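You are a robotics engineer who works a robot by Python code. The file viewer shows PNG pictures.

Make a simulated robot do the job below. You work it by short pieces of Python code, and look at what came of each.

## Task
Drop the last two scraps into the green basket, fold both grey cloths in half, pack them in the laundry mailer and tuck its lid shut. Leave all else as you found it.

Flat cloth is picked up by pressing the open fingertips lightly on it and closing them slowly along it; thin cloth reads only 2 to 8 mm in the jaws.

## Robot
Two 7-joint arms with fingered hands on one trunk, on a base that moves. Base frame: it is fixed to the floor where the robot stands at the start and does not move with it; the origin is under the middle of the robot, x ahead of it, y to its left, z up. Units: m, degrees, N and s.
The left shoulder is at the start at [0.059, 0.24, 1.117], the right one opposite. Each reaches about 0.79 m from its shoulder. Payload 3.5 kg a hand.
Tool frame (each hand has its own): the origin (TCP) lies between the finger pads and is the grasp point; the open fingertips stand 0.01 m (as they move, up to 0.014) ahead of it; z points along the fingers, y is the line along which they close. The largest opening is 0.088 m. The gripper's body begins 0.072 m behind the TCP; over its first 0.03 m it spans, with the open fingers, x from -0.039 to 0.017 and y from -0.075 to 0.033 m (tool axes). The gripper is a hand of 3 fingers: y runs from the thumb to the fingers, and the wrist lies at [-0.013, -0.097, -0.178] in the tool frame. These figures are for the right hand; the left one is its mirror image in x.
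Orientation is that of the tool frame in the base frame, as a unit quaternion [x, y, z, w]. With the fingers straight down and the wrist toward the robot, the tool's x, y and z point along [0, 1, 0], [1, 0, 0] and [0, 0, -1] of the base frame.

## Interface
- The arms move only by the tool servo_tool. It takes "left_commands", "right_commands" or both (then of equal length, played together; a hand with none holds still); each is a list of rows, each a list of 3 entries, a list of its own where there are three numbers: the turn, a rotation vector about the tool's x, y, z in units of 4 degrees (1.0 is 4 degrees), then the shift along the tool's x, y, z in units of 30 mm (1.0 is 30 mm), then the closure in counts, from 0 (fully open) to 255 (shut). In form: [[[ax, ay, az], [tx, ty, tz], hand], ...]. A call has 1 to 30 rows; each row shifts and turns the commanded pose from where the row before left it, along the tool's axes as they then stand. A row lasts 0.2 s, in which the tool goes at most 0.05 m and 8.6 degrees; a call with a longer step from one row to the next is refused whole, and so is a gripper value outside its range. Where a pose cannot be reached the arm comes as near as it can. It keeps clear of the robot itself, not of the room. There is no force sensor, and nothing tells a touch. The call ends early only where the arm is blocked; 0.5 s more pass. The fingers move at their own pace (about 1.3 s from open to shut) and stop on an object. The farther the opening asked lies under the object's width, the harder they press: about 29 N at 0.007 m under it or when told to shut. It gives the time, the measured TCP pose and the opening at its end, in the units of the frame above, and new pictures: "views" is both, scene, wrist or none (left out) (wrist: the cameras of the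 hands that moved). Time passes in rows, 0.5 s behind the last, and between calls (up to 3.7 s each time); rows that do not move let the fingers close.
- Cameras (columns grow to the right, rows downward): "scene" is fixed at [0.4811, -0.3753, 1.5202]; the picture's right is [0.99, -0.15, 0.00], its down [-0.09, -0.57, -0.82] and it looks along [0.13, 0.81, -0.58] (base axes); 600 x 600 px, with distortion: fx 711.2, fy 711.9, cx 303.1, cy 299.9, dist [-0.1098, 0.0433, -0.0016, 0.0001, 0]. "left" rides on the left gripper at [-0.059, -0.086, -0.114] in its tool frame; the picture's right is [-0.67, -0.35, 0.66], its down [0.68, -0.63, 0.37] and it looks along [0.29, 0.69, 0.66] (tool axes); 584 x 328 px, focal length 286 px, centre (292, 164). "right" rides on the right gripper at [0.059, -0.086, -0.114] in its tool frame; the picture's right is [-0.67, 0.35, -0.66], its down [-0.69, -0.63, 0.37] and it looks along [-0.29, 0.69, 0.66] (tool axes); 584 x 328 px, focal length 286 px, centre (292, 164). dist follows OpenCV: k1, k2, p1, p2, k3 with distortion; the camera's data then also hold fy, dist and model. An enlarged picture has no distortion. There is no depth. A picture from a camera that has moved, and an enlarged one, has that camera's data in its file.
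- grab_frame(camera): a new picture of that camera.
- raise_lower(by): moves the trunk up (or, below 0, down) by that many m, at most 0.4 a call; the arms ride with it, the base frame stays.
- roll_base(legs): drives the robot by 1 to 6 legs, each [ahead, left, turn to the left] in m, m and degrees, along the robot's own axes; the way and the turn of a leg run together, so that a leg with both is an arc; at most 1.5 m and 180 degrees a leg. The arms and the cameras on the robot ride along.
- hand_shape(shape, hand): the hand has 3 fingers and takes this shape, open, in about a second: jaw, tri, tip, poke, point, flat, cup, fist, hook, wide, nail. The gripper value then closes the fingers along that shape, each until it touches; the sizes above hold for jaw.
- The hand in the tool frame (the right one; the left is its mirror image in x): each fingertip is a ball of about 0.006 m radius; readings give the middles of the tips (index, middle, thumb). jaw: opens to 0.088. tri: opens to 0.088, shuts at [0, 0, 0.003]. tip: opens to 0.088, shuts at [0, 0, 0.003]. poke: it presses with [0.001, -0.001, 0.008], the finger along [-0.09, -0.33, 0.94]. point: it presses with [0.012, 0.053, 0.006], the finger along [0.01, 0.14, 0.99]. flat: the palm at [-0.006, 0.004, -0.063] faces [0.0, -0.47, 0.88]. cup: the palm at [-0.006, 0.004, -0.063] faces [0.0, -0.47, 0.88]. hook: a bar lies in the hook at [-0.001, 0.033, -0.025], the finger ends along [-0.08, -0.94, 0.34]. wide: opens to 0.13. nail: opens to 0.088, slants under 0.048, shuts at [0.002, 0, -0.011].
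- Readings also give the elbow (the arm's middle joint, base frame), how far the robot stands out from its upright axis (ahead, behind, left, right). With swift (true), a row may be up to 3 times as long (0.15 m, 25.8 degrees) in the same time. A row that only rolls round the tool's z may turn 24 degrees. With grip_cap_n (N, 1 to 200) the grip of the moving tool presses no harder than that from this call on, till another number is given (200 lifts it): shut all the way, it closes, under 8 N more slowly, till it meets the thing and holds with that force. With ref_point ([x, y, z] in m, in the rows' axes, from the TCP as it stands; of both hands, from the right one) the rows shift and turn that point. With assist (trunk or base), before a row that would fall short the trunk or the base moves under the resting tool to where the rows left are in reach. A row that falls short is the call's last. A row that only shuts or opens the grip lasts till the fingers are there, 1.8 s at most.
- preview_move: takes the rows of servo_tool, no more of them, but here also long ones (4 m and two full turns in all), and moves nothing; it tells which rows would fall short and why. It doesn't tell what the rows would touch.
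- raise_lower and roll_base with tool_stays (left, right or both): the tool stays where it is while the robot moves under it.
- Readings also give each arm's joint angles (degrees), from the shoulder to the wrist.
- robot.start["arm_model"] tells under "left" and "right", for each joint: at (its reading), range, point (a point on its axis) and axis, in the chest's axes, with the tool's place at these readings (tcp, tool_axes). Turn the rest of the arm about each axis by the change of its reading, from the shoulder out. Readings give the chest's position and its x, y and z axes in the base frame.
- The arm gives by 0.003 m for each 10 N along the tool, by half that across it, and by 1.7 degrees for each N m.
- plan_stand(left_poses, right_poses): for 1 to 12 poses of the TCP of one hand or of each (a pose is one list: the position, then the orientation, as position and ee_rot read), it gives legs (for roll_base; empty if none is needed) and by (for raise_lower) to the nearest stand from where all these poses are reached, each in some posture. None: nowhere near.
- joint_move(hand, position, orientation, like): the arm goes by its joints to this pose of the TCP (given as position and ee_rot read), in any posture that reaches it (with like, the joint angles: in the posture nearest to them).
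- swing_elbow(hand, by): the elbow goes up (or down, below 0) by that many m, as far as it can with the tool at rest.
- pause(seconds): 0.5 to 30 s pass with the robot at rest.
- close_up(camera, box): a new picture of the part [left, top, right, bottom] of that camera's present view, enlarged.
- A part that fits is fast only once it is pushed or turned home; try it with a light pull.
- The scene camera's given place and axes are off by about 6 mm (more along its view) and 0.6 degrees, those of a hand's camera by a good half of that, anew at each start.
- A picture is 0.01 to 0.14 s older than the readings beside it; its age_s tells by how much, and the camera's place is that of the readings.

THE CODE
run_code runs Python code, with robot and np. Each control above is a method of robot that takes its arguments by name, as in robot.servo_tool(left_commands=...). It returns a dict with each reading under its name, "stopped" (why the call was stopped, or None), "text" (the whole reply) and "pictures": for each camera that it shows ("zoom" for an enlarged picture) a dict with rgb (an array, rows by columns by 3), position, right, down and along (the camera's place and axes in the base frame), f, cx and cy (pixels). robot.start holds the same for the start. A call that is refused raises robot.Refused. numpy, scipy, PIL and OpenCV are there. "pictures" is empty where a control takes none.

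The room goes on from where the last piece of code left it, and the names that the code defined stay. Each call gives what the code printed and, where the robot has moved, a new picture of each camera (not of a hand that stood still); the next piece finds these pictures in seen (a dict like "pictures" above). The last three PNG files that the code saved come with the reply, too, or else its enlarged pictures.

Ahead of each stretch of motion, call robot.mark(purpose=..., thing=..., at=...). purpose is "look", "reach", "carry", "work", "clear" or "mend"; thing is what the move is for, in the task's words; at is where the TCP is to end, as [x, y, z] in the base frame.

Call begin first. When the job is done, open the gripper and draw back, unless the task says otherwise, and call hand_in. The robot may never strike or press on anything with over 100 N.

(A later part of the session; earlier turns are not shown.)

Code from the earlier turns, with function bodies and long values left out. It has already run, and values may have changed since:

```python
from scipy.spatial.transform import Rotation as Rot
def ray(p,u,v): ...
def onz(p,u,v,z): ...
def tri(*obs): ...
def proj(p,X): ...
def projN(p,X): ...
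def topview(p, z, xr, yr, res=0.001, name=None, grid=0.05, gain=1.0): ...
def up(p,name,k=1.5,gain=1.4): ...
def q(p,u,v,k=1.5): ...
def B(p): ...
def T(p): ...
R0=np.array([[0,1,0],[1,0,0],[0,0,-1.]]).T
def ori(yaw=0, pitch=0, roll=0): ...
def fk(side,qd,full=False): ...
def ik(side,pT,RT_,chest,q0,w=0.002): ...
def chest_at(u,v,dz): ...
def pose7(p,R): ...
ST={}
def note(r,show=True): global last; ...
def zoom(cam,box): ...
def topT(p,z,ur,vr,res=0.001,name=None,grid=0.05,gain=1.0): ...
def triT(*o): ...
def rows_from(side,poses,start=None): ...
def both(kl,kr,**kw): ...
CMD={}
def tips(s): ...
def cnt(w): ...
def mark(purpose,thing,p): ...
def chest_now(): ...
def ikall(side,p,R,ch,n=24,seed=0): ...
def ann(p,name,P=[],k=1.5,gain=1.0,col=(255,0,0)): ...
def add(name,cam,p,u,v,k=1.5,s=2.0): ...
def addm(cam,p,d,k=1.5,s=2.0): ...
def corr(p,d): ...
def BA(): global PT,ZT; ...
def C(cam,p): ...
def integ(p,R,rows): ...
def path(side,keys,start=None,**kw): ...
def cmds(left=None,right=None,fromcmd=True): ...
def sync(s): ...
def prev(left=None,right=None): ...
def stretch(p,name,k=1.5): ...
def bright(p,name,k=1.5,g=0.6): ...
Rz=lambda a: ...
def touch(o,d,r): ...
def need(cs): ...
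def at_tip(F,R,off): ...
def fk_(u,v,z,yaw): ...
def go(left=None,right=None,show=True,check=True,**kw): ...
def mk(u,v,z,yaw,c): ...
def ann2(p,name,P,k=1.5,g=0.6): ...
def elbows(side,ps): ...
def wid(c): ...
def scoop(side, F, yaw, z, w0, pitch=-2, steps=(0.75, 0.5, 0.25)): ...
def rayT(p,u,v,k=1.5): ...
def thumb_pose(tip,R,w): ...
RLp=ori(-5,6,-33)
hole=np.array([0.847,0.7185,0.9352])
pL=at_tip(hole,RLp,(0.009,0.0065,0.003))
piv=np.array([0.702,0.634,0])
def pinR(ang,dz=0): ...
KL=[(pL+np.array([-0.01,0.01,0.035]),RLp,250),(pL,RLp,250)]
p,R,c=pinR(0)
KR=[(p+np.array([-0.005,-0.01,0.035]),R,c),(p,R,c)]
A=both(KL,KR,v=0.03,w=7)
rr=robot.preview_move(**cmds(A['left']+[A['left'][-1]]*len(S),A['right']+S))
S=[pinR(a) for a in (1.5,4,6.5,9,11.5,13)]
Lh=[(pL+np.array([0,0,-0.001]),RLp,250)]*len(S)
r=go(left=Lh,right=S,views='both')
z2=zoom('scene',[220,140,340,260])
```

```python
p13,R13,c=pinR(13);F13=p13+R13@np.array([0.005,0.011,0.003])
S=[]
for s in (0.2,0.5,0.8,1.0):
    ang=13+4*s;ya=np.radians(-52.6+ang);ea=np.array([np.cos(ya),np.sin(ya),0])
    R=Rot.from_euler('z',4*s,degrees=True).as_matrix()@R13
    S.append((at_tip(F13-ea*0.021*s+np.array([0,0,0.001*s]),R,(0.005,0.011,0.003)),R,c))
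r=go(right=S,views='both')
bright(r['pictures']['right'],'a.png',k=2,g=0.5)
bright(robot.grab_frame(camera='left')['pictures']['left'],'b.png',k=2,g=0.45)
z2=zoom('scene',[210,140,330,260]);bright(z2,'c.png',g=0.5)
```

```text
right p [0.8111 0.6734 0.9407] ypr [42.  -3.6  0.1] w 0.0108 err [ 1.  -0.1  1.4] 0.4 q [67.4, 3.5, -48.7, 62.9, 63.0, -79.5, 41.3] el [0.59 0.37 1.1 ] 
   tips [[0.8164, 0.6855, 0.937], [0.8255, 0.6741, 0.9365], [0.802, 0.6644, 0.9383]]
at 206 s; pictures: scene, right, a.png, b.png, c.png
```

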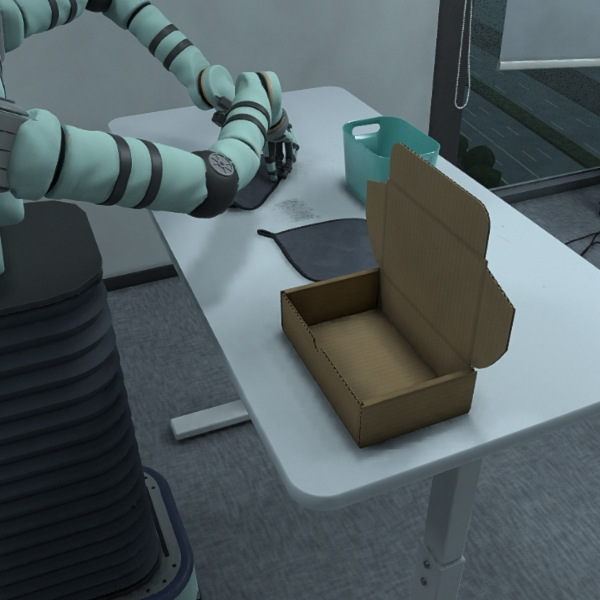

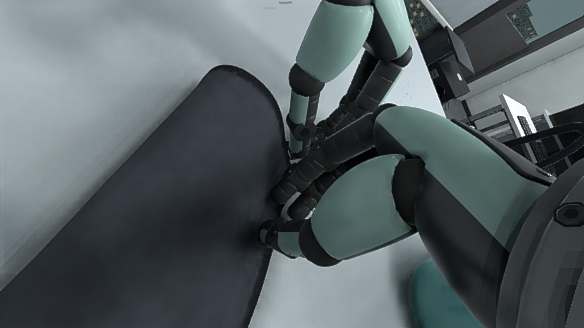

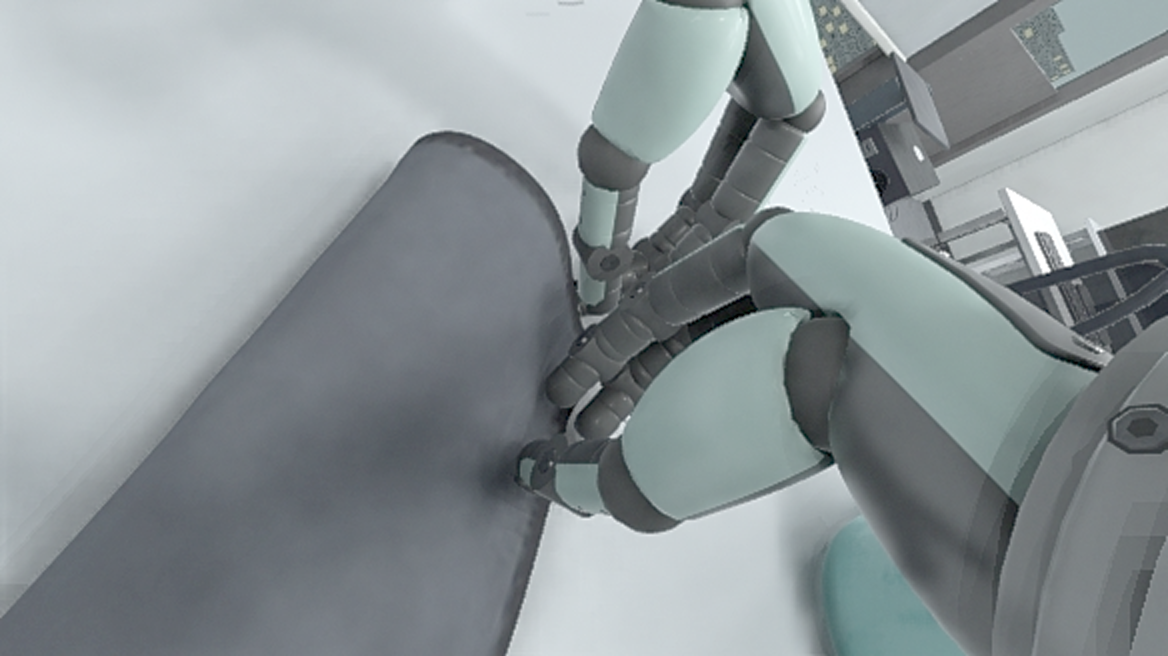

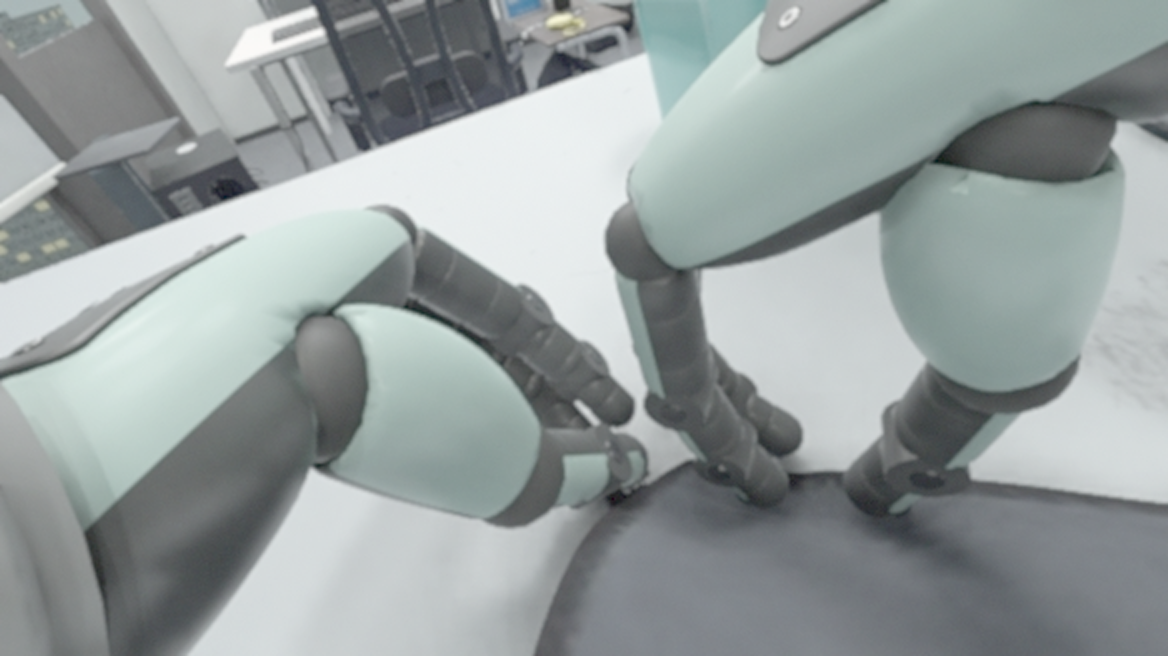

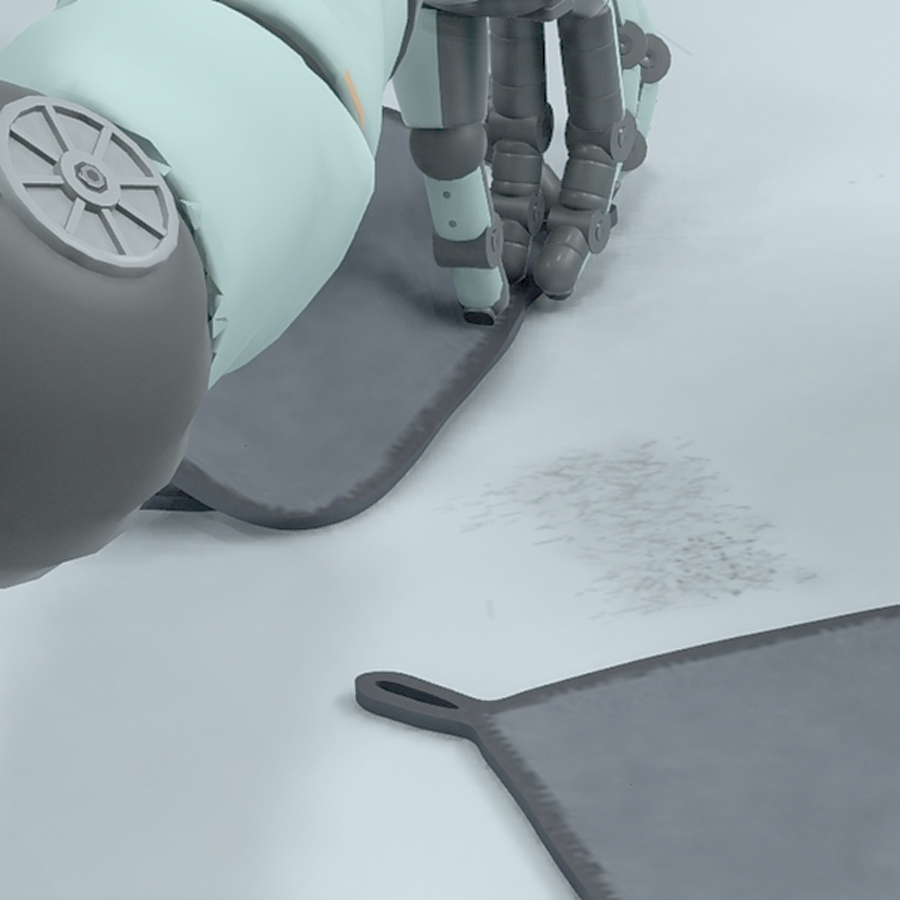

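```python
pr=C('right',r['pictures']['right']);pl=C('left',robot.grab_frame(camera='left')['pictures']['left'])
ya=np.radians(-35.6);ea=np.array([np.cos(ya),np.sin(ya),0]);eb=np.array([-np.sin(ya),np.cos(ya),0])
E=T(onz(*q(pr,548,505,2),0.933));E2=T(onz(*q(pr,507,655,2),0.933));print(E,E2,np.degrees(np.arctan2(*(E-E2)[[1,0]]))-90)
Cn=T(onz(*q(pl,690,463,2),0.933));print('corner',Cn,(Cn-E)@ea,(Cn-E)@eb)
bl=(Cn-E)@eb+0.006
for (u,v) in [(418,142),(445,131),(490,142),(530,178),(560,222),(577,290)]:
    o,e=rayT(pr,u,v,2);t=(bl-(o-E)@eb)/(e@eb);X=o+e*t;print((u,v),round((X-E)@ea,3),round(X[2],3))
print('left thumb',(tips('left')[2]-E)@ea,(tips('left')[2]-E)@eb)
lc=np.array([0.828,0.714,0]);print('lower corner',(lc-E)@ea,(lc-E)@eb)
for (u,v) in [(385,185),(270,310),(130,468),(0,615)]:
    X=T(onz(*q(pr,u,v,2),0.945));print('crease',round((X-E)@ea,3),round((X-E)@eb,3))
```

```text
[0.8041 0.6549 0.933 ] [0.7839 0.6257 0.933 ] -34.67873478334969
corner [0.8289 0.6963 0.933 ] -0.0039733423298712375 0.048103916946596534
(418, 142) -0.076 0.955
(445, 131) -0.073 0.964
(490, 142) -0.065 0.97
(530, 178) -0.053 0.969
(560, 222) -0.039 0.964
(577, 290) -0.02 0.947
left thumb -0.008520212797202184 0.06440337986214134
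lower corner -0.014993169054081355 0.06196255102132727
crease -0.077 0.046
crease -0.081 0.004
crease -0.084 -0.03
crease -0.086 -0.053
at 206 s; pictures: none, as the robot has not moved
```

```python
p0,R0_=CMD['right'];F=p0+R0_@np.array([0.005,0.011,0.003])
S=[]
for s,dz in ((0.15,0.002),(0.5,0.003),(0.85,0.0035),(1.0,0.0035)):
    R=Rot.from_euler('z',5*s,degrees=True).as_matrix()@R0_
    S.append((at_tip(F-ea*0.017*s+np.array([0,0,dz]),R,(0.005,0.011,0.003)),R,c))
r=go(right=S,views='both')
bright(r['pictures']['right'],'a.png',k=2,g=0.5)
bright(robot.grab_frame(camera='left')['pictures']['left'],'b.png',k=2,g=0.45)
z2=zoom('scene',[210,140,330,260]);bright(z2,'c.png',g=0.5)
```

```text
right p [0.7973 0.6826 0.9436] ypr [47.  -3.9 -0.3] w 0.0096 err [ 0.2 -0.4  0.8] 0.3 q [67.3, 3.1, -49.0, 64.3, 65.2, -80.1, 37.7] el [0.59 0.37 1.1 ] 
   tips [[0.8024, 0.6928, 0.9397], [0.8117, 0.6846, 0.9394], [0.7891, 0.6729, 0.9413]]
at 208 s; pictures: scene, right, a.png, b.png, c.png
```

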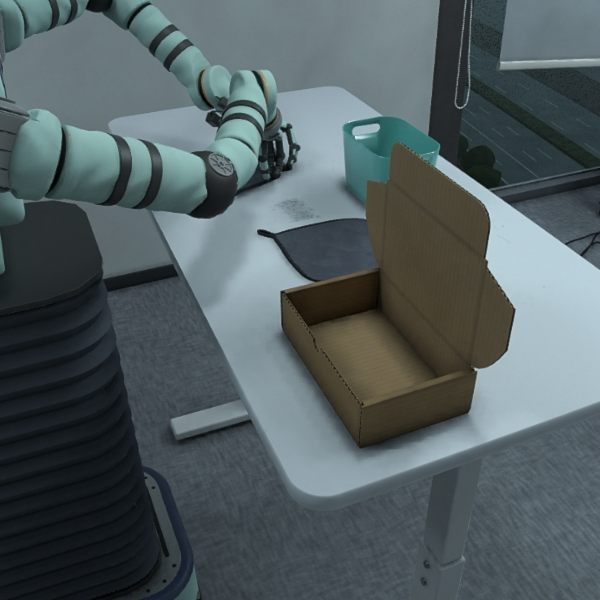

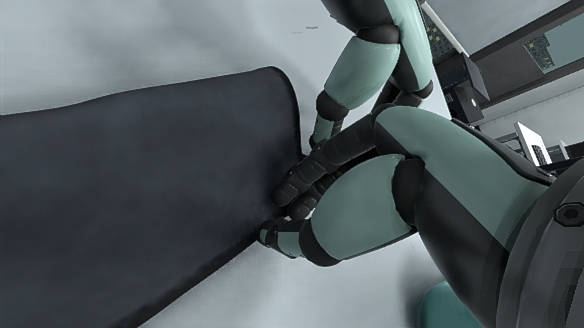

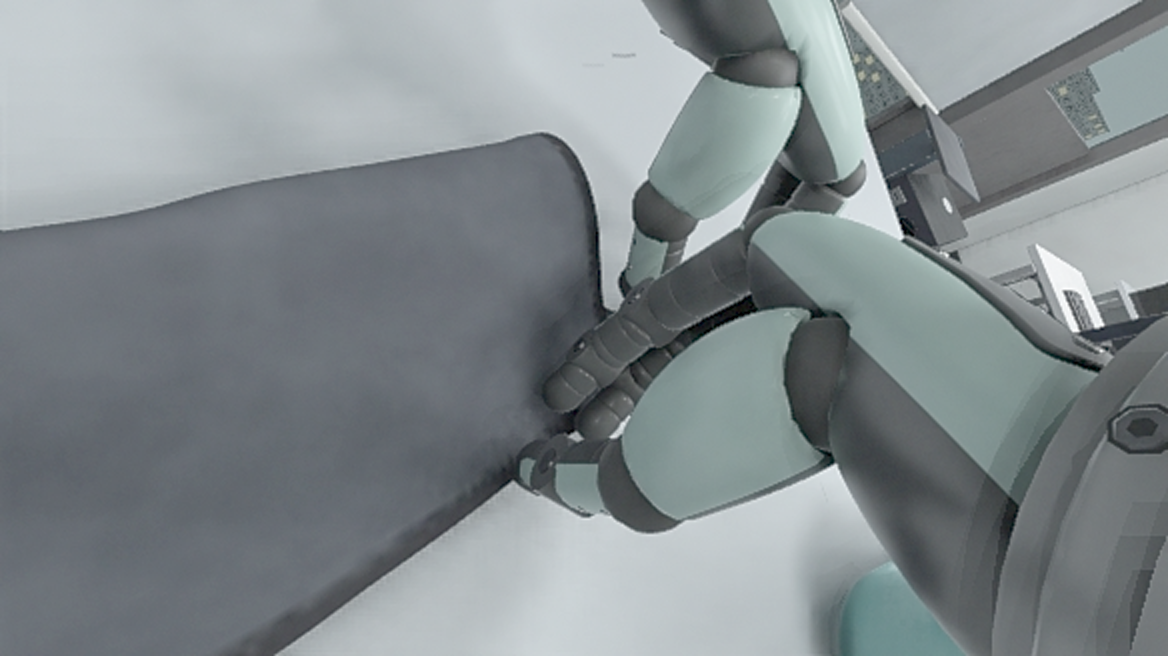

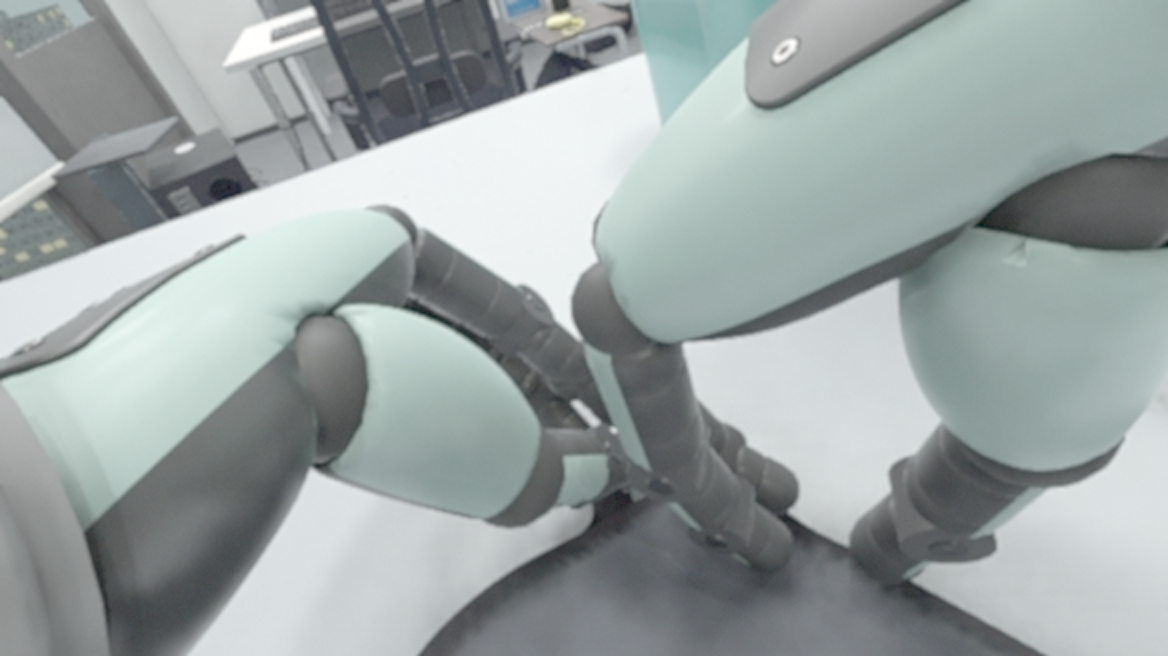

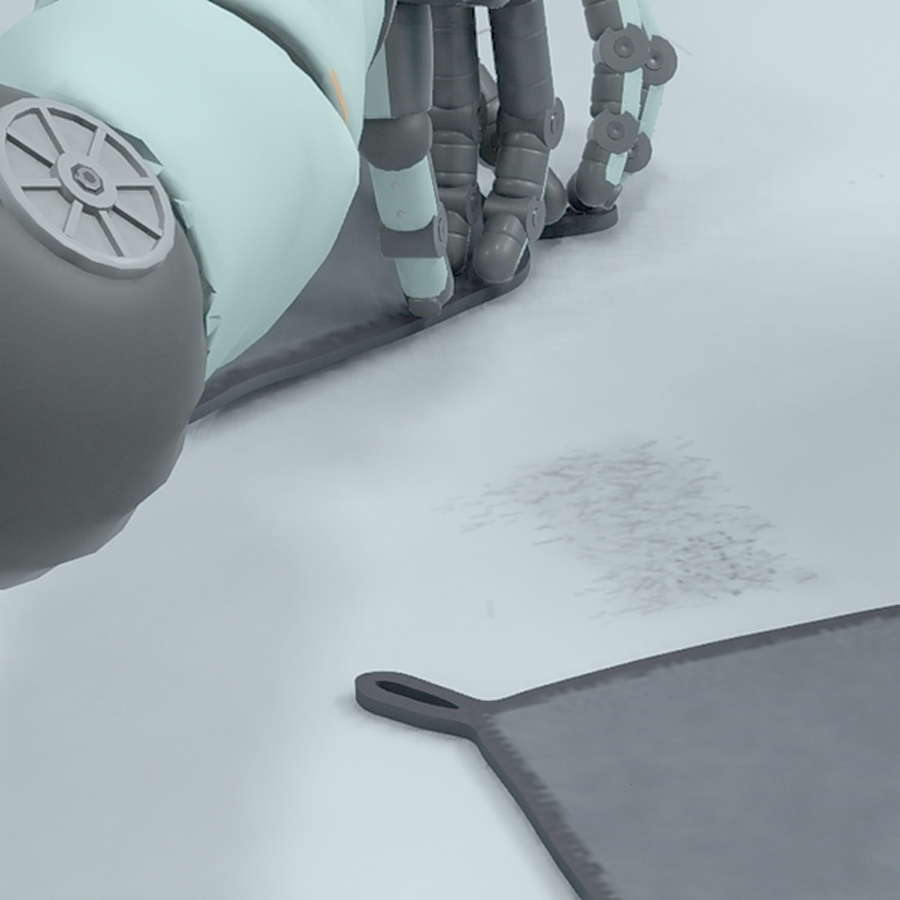

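```python
mark('clear','grey cloth',(0.76,0.62,1.03))
p0,R0_=CMD['right']
P=path('right',[(p0+np.array([0,-0.002,0.03]),R0_,c),((0.76,0.62,1.03),ori(40,0),c)],v=0.03,w=7)
r=go(right=P,views='both')
pr=C('right',r['pictures']['right']);pl=C('left',robot.grab_frame(camera='left')['pictures']['left'])
bright(pr,'a.png',k=2,g=0.5)
topT(pr,0.935,(0.64,0.88),(0.58,0.84),0.0003,'b.png',0.02,1.8)
z2=zoom('scene',[190,130,330,270]);bright(z2,'c.png',g=0.5)
```

```text
right p [0.7595 0.6208 1.0306] ypr [40.1  0.  -0.1] w 0.0096 err [-0.5  0.8  0.6] 0.1 q [66.4, 19.0, -48.1, 95.6, 73.4, -97.5, 62.8] el [0.6  0.29 1.11] 
   tips [[0.7651, 0.6322, 1.0267], [0.7742, 0.6212, 1.0271], [0.7504, 0.6123, 1.0274]]
at 210 s; pictures: scene, right, a.png, b.png, c.png
```

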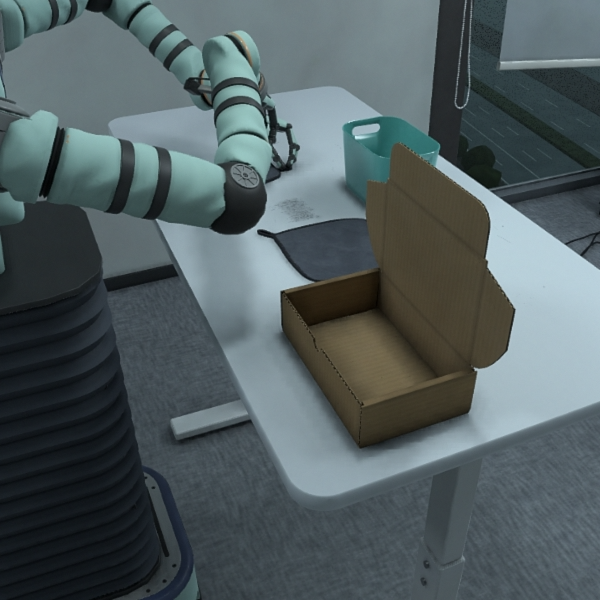

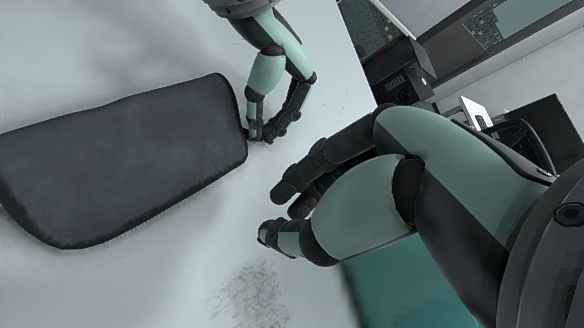

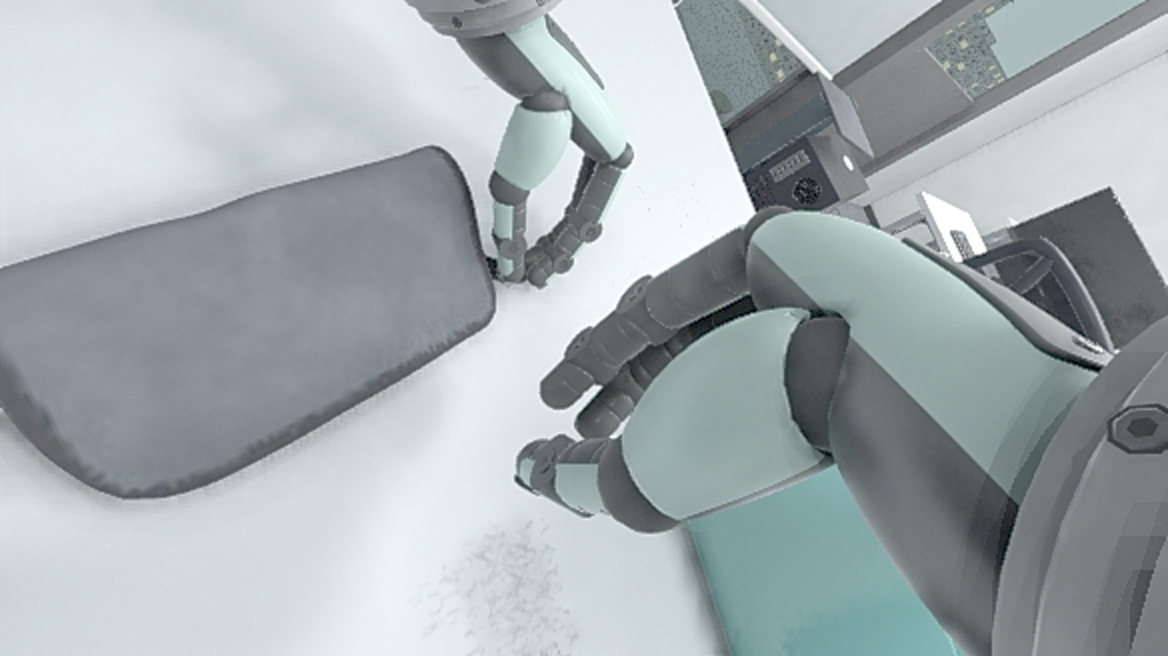

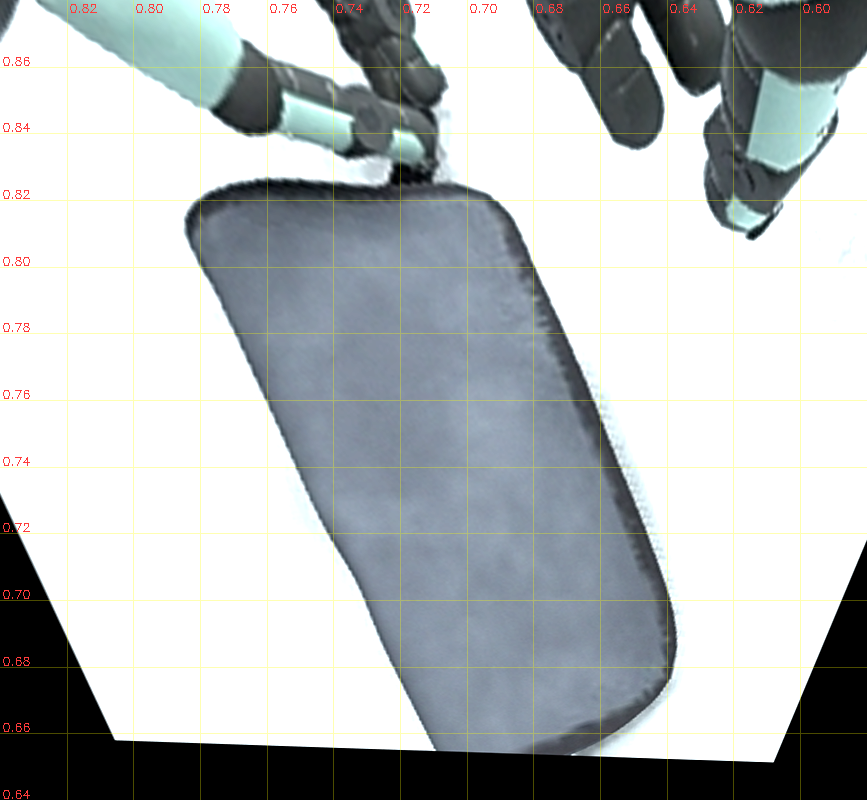

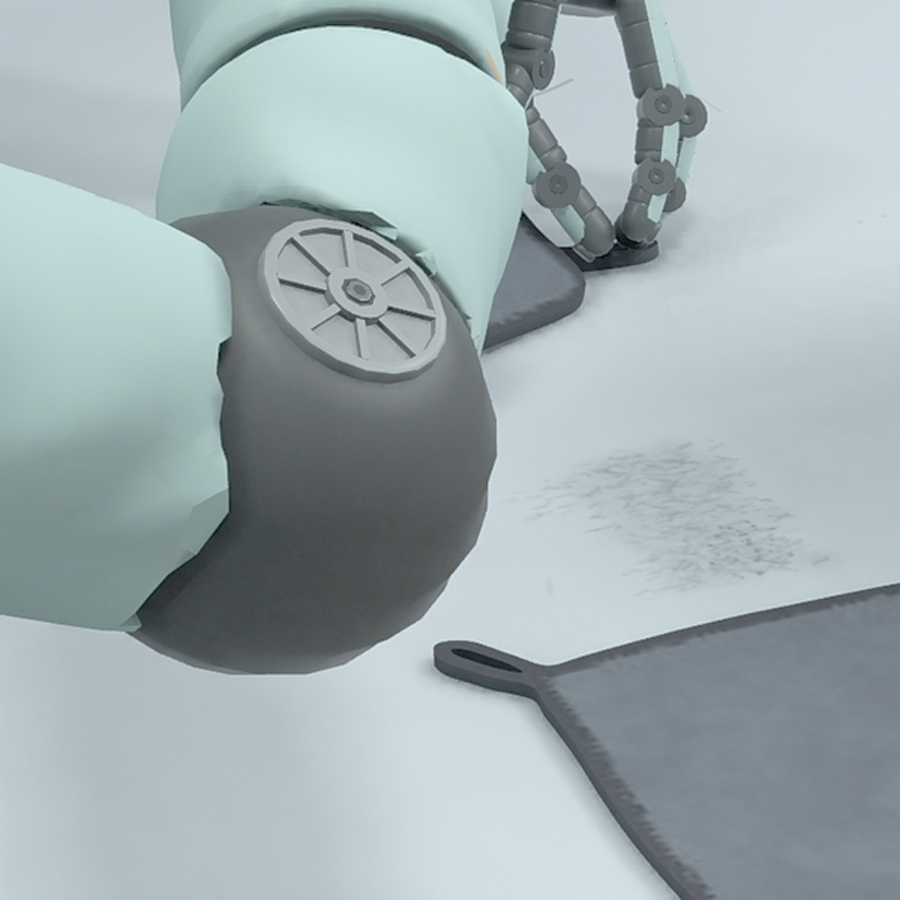

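```python
def ori2(yaw=0,pitch=0,roll=0):
    # lean sideways first, then pitch about the crease axis, then yaw
    return Rot.from_euler('z',yaw,degrees=True).as_matrix()@Rot.from_euler('y',-pitch,degrees=True).as_matrix()@Rot.from_euler('x',roll,degrees=True).as_matrix()@R0
rl,rr_=-28,8
KL=[((0.835,0.715,0.99),ori2(-4,5,-32),200),((0.81,0.60,1.03),ori2(0,4,-30),60),((0.8075,0.46,0.99),ori2(0,2.5,rl),0)]
KR=[((0.76,0.55,1.04),ori2(30,0,2),150),((0.77,0.43,1.04),ori2(12,0,5),50),((0.8075,0.352,0.99),ori2(0,1,rr_),0)]
A=both(KL,KR,v=0.04,w=7);print(len(A['left']))
KL2=[((0.8075,0.46,0.9386),ori2(0,2.5,rl),0),((0.8075,0.46,1.01),ori2(0,10,rl),255),((0.82,0.46,1.01),ori2(0,48,rl),255),((0.76,0.46,0.95),ori2(0,40,rl),255),((0.70,0.46,0.96),ori2(0,36,rl),120)]
KR2=[((0.8075,0.352,0.937),ori2(0,1,rr_),0),((0.8075,0.352,1.01),ori2(0,10,rr_),255),((0.82,0.352,1.01),ori2(0,48,rr_),255),((0.76,0.352,0.95),ori2(0,40,rr_),255),((0.70,0.352,0.96),ori2(0,36,rr_),120)]
print(prev(**A))
L2=path('left',KL2,start=A['left'][-1],n=16,ease=False);R2=path('right',KR2,start=A['right'][-1],n=16,ease=False)
print(prev(left=A['left']+L2,right=A['right']+R2))
qq=np.array(ST['left']['q'])
for p,R,c in (A['left']+L2)[::2]:
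    qq,e,a=ik('left',p,R,chest_now(),qq);print(p.round(3),qq.round(0),(chest_now()[0]+chest_now()[1]@fk('left',qq,True)[2][3]).round(2))
```

```text
10
True
True
[0.839 0.714 0.959] [  90.   62. -114.   96.    6.  -11.  147.] [0.56 0.97 1.27]
[0.824 0.685 1.014] [ 106.   61. -124.  105.   16.  -16.  149.] [0.56 0.95 1.33]
[0.811 0.616 1.029] [ 112.   51. -125.  108.   28.  -27.  155.] [0.58 0.9  1.36]
[0.808 0.544 1.024] [ 115.   38. -123.  103.   38.  -32.  158.] [0.6  0.83 1.36]
[0.808 0.476 0.999] [ 112.   26. -119.   93.   47.  -36.  155.] [0.62 0.77 1.33]
[0.808 0.46  0.959] [ 106.   21. -119.   88.   45.  -38.  156.] [0.62 0.76 1.29]
[0.808 0.46  0.978] [ 107.   23. -117.   91.   42.  -43.  159.] [0.62 0.76 1.3 ]
[0.808 0.46  1.01 ] [ 108.   25. -115.   97.   37.  -53.  165.] [0.62 0.77 1.31]
[0.812 0.46  1.01 ] [ 104.   24. -114.   98.   28.  -67.  171.] [0.63 0.77 1.29]
[0.817 0.46  1.01 ] [  97.   23. -111.   98.   20.  -79.  172.] [0.63 0.78 1.25]
[0.82 0.46 1.01] [  90.   22. -110.   95.   10.  -88.  172.] [0.63 0.78 1.21]
[0.786 0.46  0.966] [  85.   21. -109.   97.   10.  -91.  172.] [0.62 0.79 1.18]
[0.73  0.46  0.952] [  80.   21. -107.  106.   15.  -99.  171.] [0.62 0.79 1.16]
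at 210 s; pictures: scene
```

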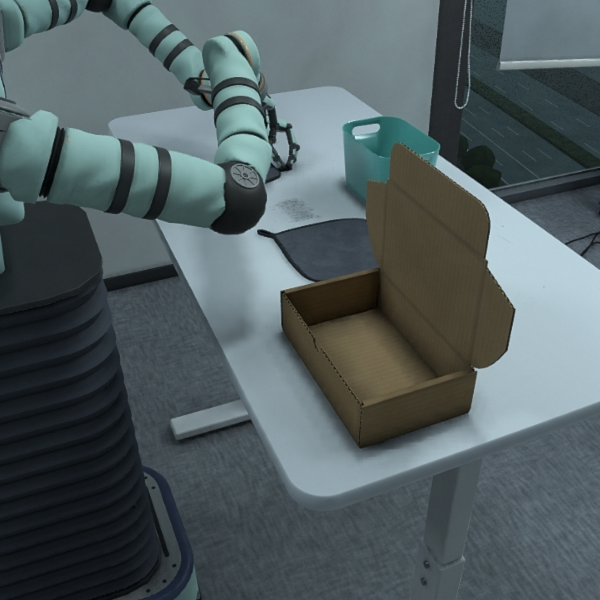

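```python
mark('reach','grey cloth',(0.8075,0.40,0.99))
r=go(**A,views='both')
pr=C('right',r['pictures']['right']);pl=C('left',r['pictures']['left'])
topT(pr,0.933,(0.68,0.92),(0.28,0.54),0.0003,'a.png',0.02,1.6)
topT(pl,0.933,(0.68,0.92),(0.28,0.54),0.0003,'b.png',0.02,1.6)
```

```text
left p [0.8091 0.4617 0.987 ] ypr [ -1.3   2.8 -27.6] w 0.0869 err [ 1.6  1.7 -3. ] 0.3 q [107.8, 24.8, -114.7, 90.7, 51.0, -39.7, 148.9] el [0.62 0.77 1.31] 
   tips [[0.8547, 0.4557, 0.9879], [0.8597, 0.4685, 0.9809], [0.7593, 0.4614, 0.9833]]
right p [0.8084 0.3534 0.9901] ypr [-0.   0.9  8. ] w 0.08 err [0.9 1.4 0.1] 0.2 q [43.0, 48.3, -32.2, 108.4, 68.3, -93.2, 79.5] el [0.51 0.12 1.09] 
   tips [[0.8577, 0.3585, 0.9891], [0.8576, 0.3438, 0.9867], [0.7585, 0.3535, 0.9879]]
at 213 s; pictures: scene, right, left, a.png, b.png
```

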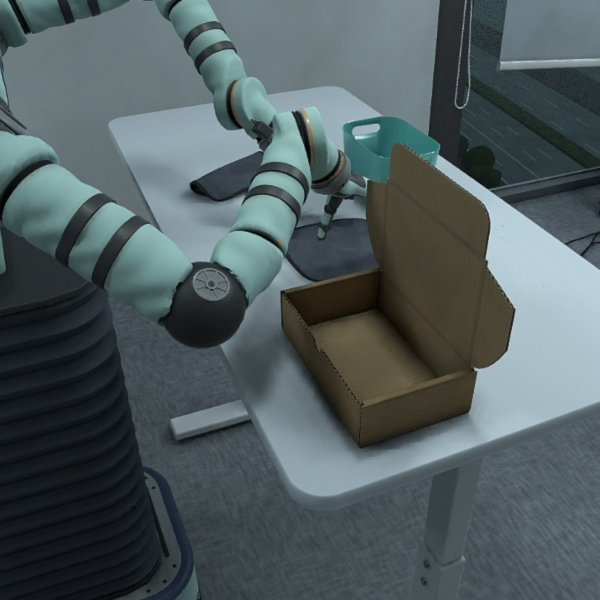

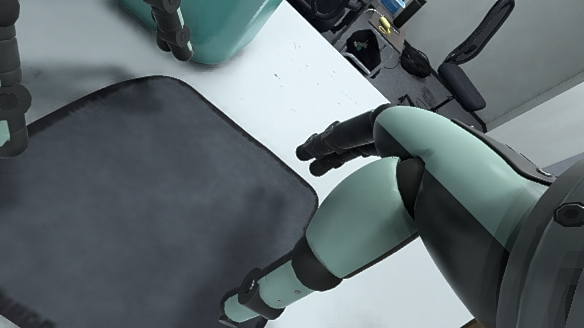

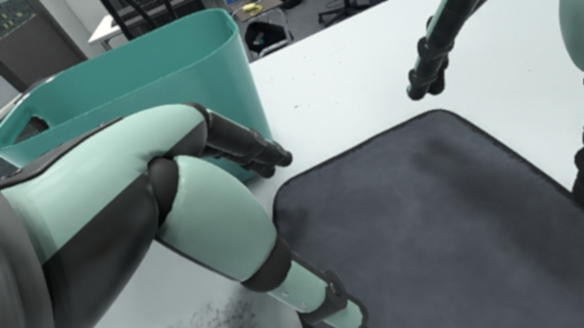

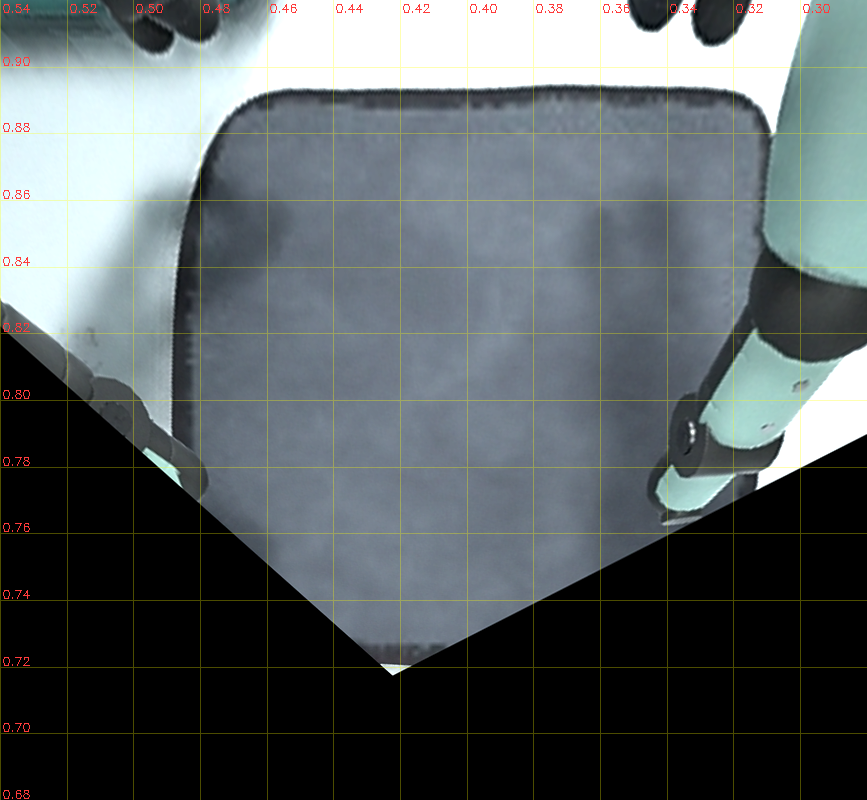

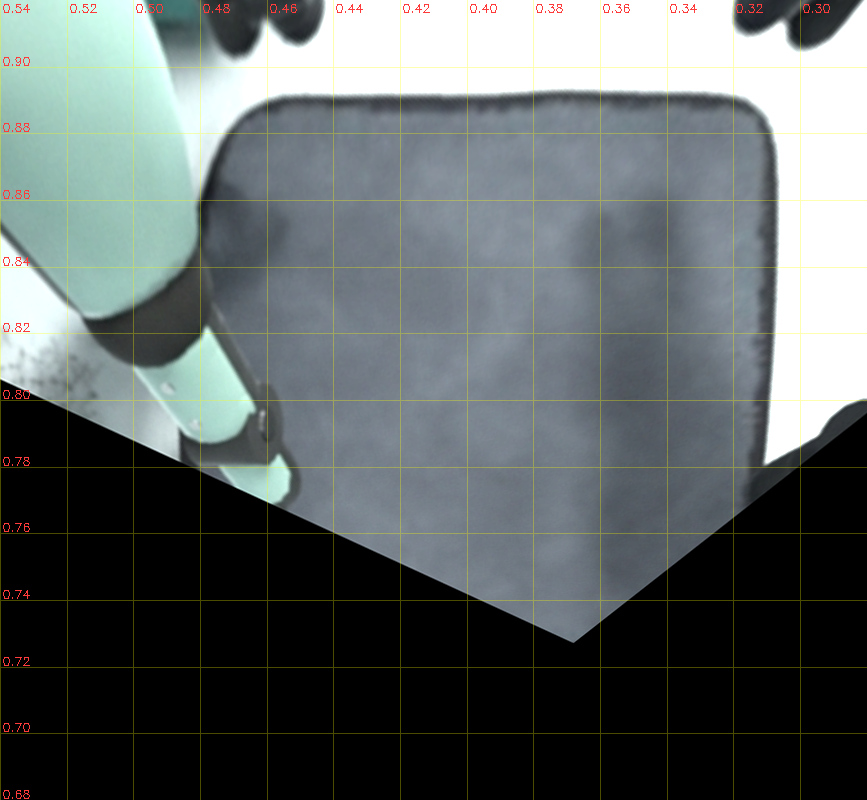

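```python
mark('work','grey cloth',(0.807,0.40,0.937))
pL=np.array([0.8065,0.456,0.941]);pR=np.array([0.8065,0.347,0.9365])
RLa=ori2(0,2.5,rl);RRa=ori2(0,1,rr_)
A=both([(pL,RLa,0)],[(pR,RRa,0)],v=0.018,w=7)
cs=[15,32,50,70,90,110,130,155,180,205,225]
for cc in cs:
    f=cc/255
    A['left'].append((pL+np.array([0,0,0.001*f]),RLa,cc));A['right'].append((pR+np.array([0,0,0.002*f]),RRa,cc))
r=go(**A,views='both',grip_cap_n=20)
bright(r['pictures']['right'],'a.png',k=2,g=0.5)
bright(r['pictures']['left'],'b.png',k=2,g=0.45)
z2=zoom('scene',[250,160,400,310]);bright(z2,'c.png',g=0.5)
```

```text
left p [0.8095 0.4565 0.9399] ypr [ -1.3   2.8 -27.6] w 0.0125 err [ 3.   0.5 -2. ] 0.3 q [98.9, 22.2, -111.5, 86.1, 45.6, -42.4, 148.4] el [0.63 0.77 1.26] 
   tips [[0.8196, 0.4506, 0.9415], [0.8202, 0.4645, 0.9351], [0.8065, 0.4557, 0.9405]]
right p [0.8059 0.3463 0.9399] ypr [-0.   0.9  8. ] w 0.0086 err [-0.6 -0.7  1.6] 0.2 q [37.8, 46.5, -33.7, 105.0, 60.4, -84.8, 74.5] el [0.49 0.12 1.06] 
   tips [[0.8127, 0.3497, 0.9375], [0.8146, 0.3375, 0.9363], [0.8013, 0.3477, 0.939]]
at 221 s; pictures: scene, right, left, a.png, b.png, c.png
```

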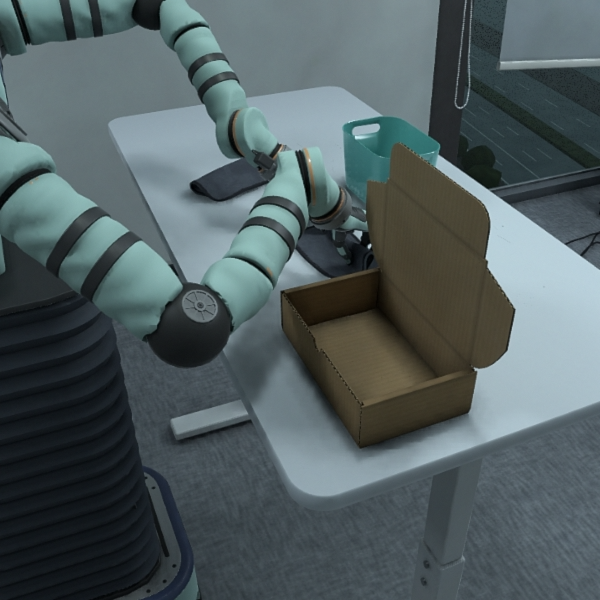

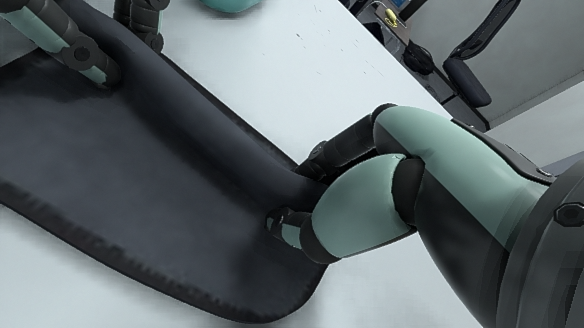

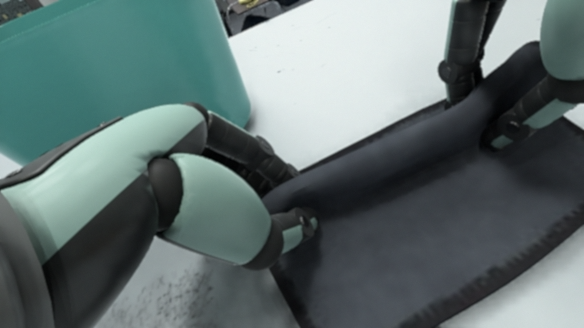

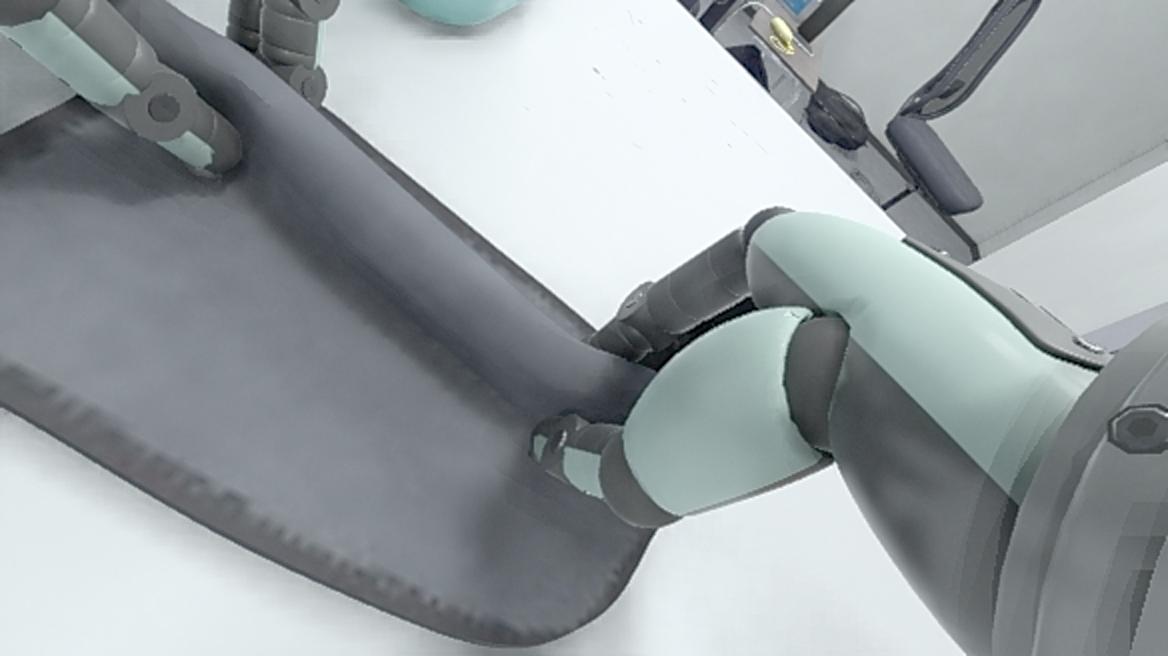

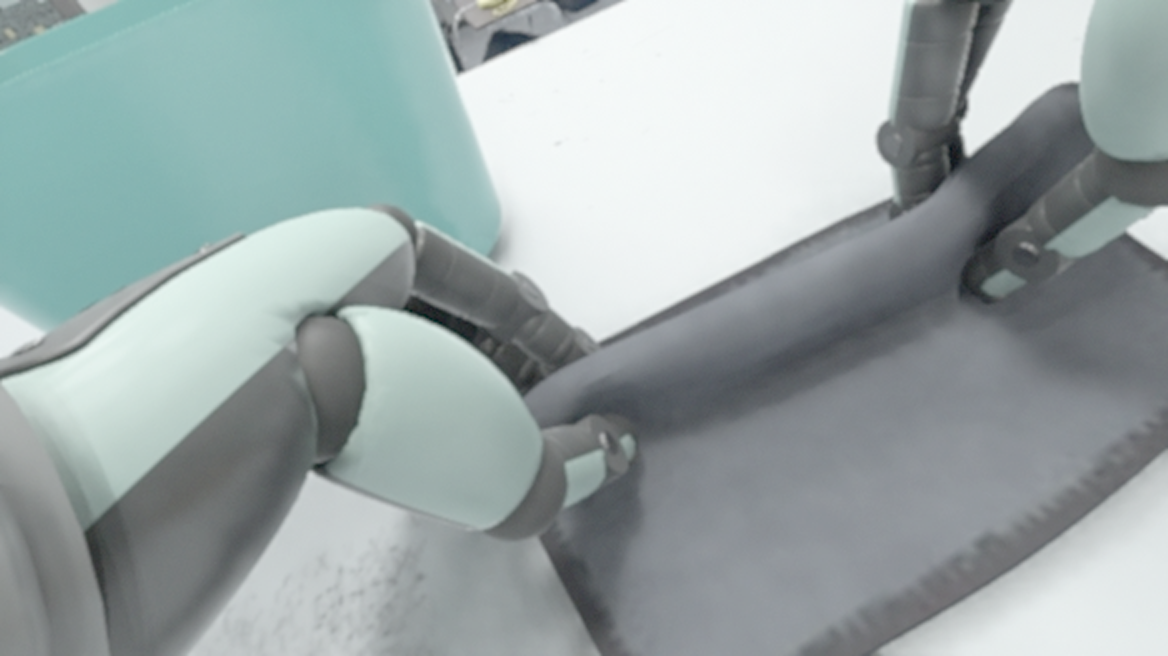

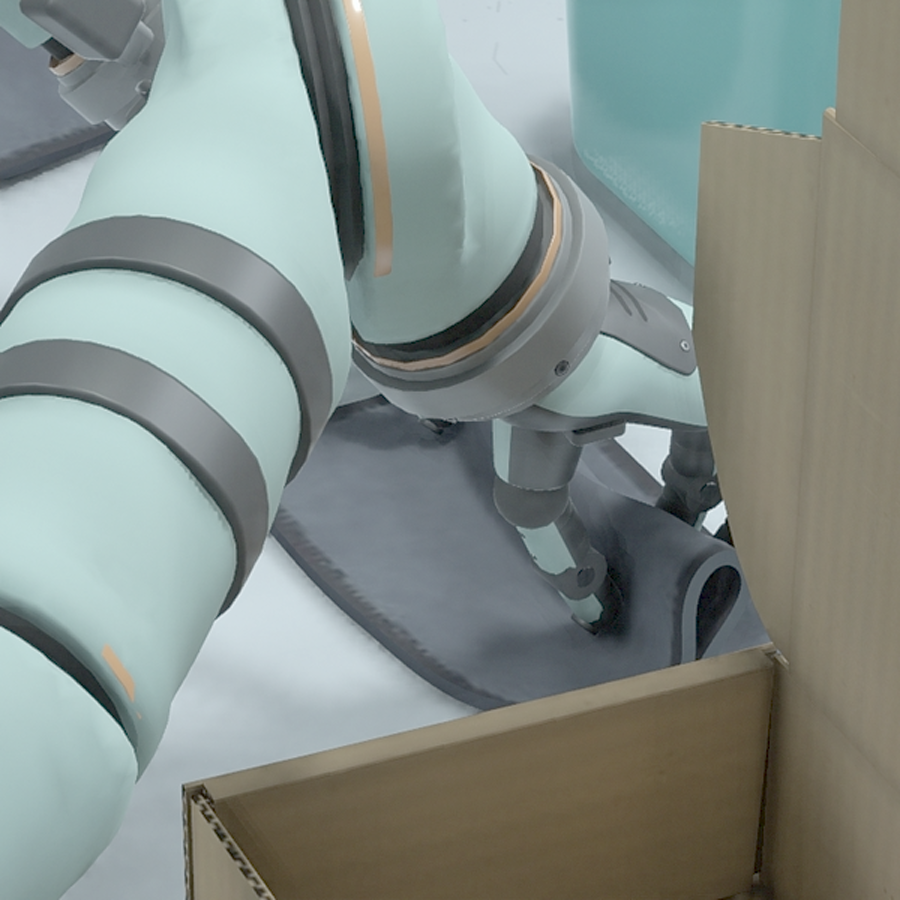

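```python
pr=C('right',r['pictures']['right']);pl=C('left',r['pictures']['left'])
for nm,p,(u,v) in [('nearL',pr,(0,408)),('near',pr,(250,545)),('nearR',pr,(440,628)),('far',pr,(330,110)),('far',pr,(460,218)),('farR',pr,(590,332)),('near',pl,(870,655)),('near',pl,(1165,450)),('far',pl,(605,342)),('far',pl,(750,263)),('far',pl,(888,198))]:
    print(nm,T(onz(*q(p,u,v,2),0.932)).round(3))
topT(pl,0.933,(0.68,0.92),(0.28,0.54),0.0003,'b.png',0.02,1.6)
```

```text
nearL [0.743 0.437 0.932]
near [0.746 0.391 0.932]
nearR [0.752 0.351 0.932]
far [0.849 0.454 0.932]
far [0.849 0.407 0.932]
farR [0.847 0.353 0.932]
near [0.743 0.43  0.932]
near [0.749 0.357 0.932]
far [0.846 0.444 0.932]
far [0.85  0.39  0.932]
far [0.849 0.339 0.932]
at 221 s; pictures: b.png
```

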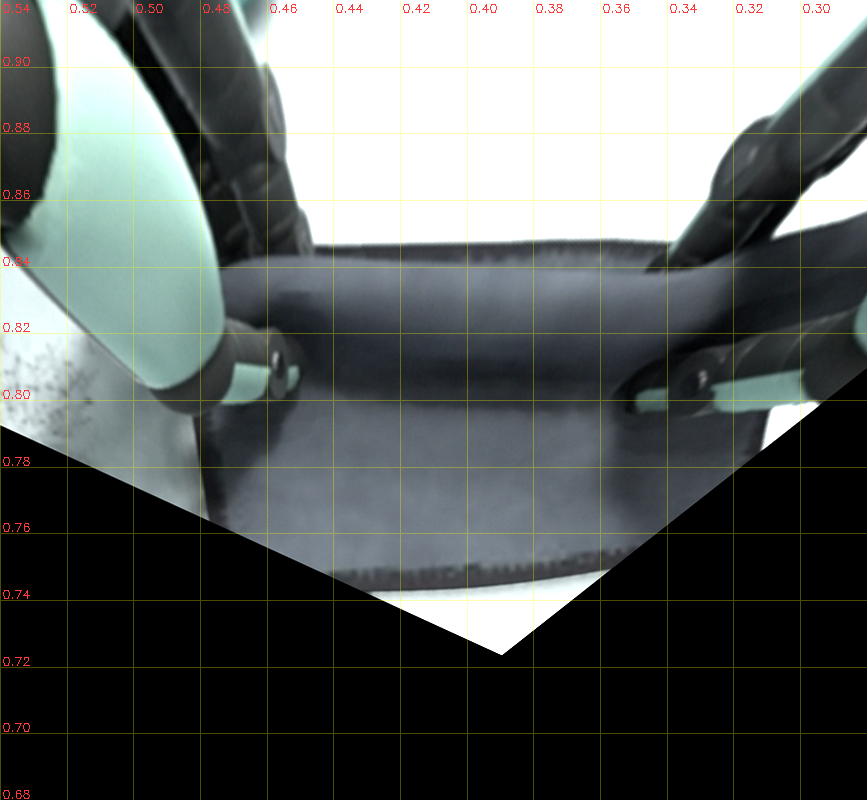

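```python
mark('mend','grey cloth',(0.80,0.456,0.942))
p0,Rc=CMD['left'];Fm=p0+Rc@np.array([0.009,0.0052+0.0065,0.003]);print(Fm)
def lpose(w,pt,dz=0):
    R=ori2(0,pt,rl);return (at_tip(Fm+np.array([0,0,dz]),R,(0.009,w/2+0.0065,0.003)),R,cnt(w))
P=[lpose(0.016,-4),lpose(0.026,-8),lpose(0.036,-6),lpose(0.036,0),lpose(0.036,5.5)]
r=go(left=P,views='both')
pl=C('left',r['pictures']['left']);pr=C('right',robot.grab_frame(camera='right')['pictures']['right'])
topT(pl,0.933,(0.68,0.92),(0.28,0.54),0.0003,'b.png',0.02,1.6)
topT(pr,0.933,(0.68,0.92),(0.28,0.54),0.0003,'a.png',0.02,1.6)
bright(pr,'c.png',k=2,g=0.5)
```

```text
[0.8185 0.4625 0.9355]
left p [0.7974 0.4564 0.9406] ypr [ -2.8   6.1 -27.4] w 0.0396 err [3.9 0.4 0.6] 0.5 q [97.1, 23.2, -109.5, 90.6, 41.2, -49.3, 152.9] el [0.63 0.78 1.25] 
   tips [[0.8214, 0.4505, 0.9426], [0.8297, 0.4629, 0.9369], [0.7726, 0.4543, 0.9366]]
at 223 s; pictures: scene, right, left, b.png, a.png, c.png
```

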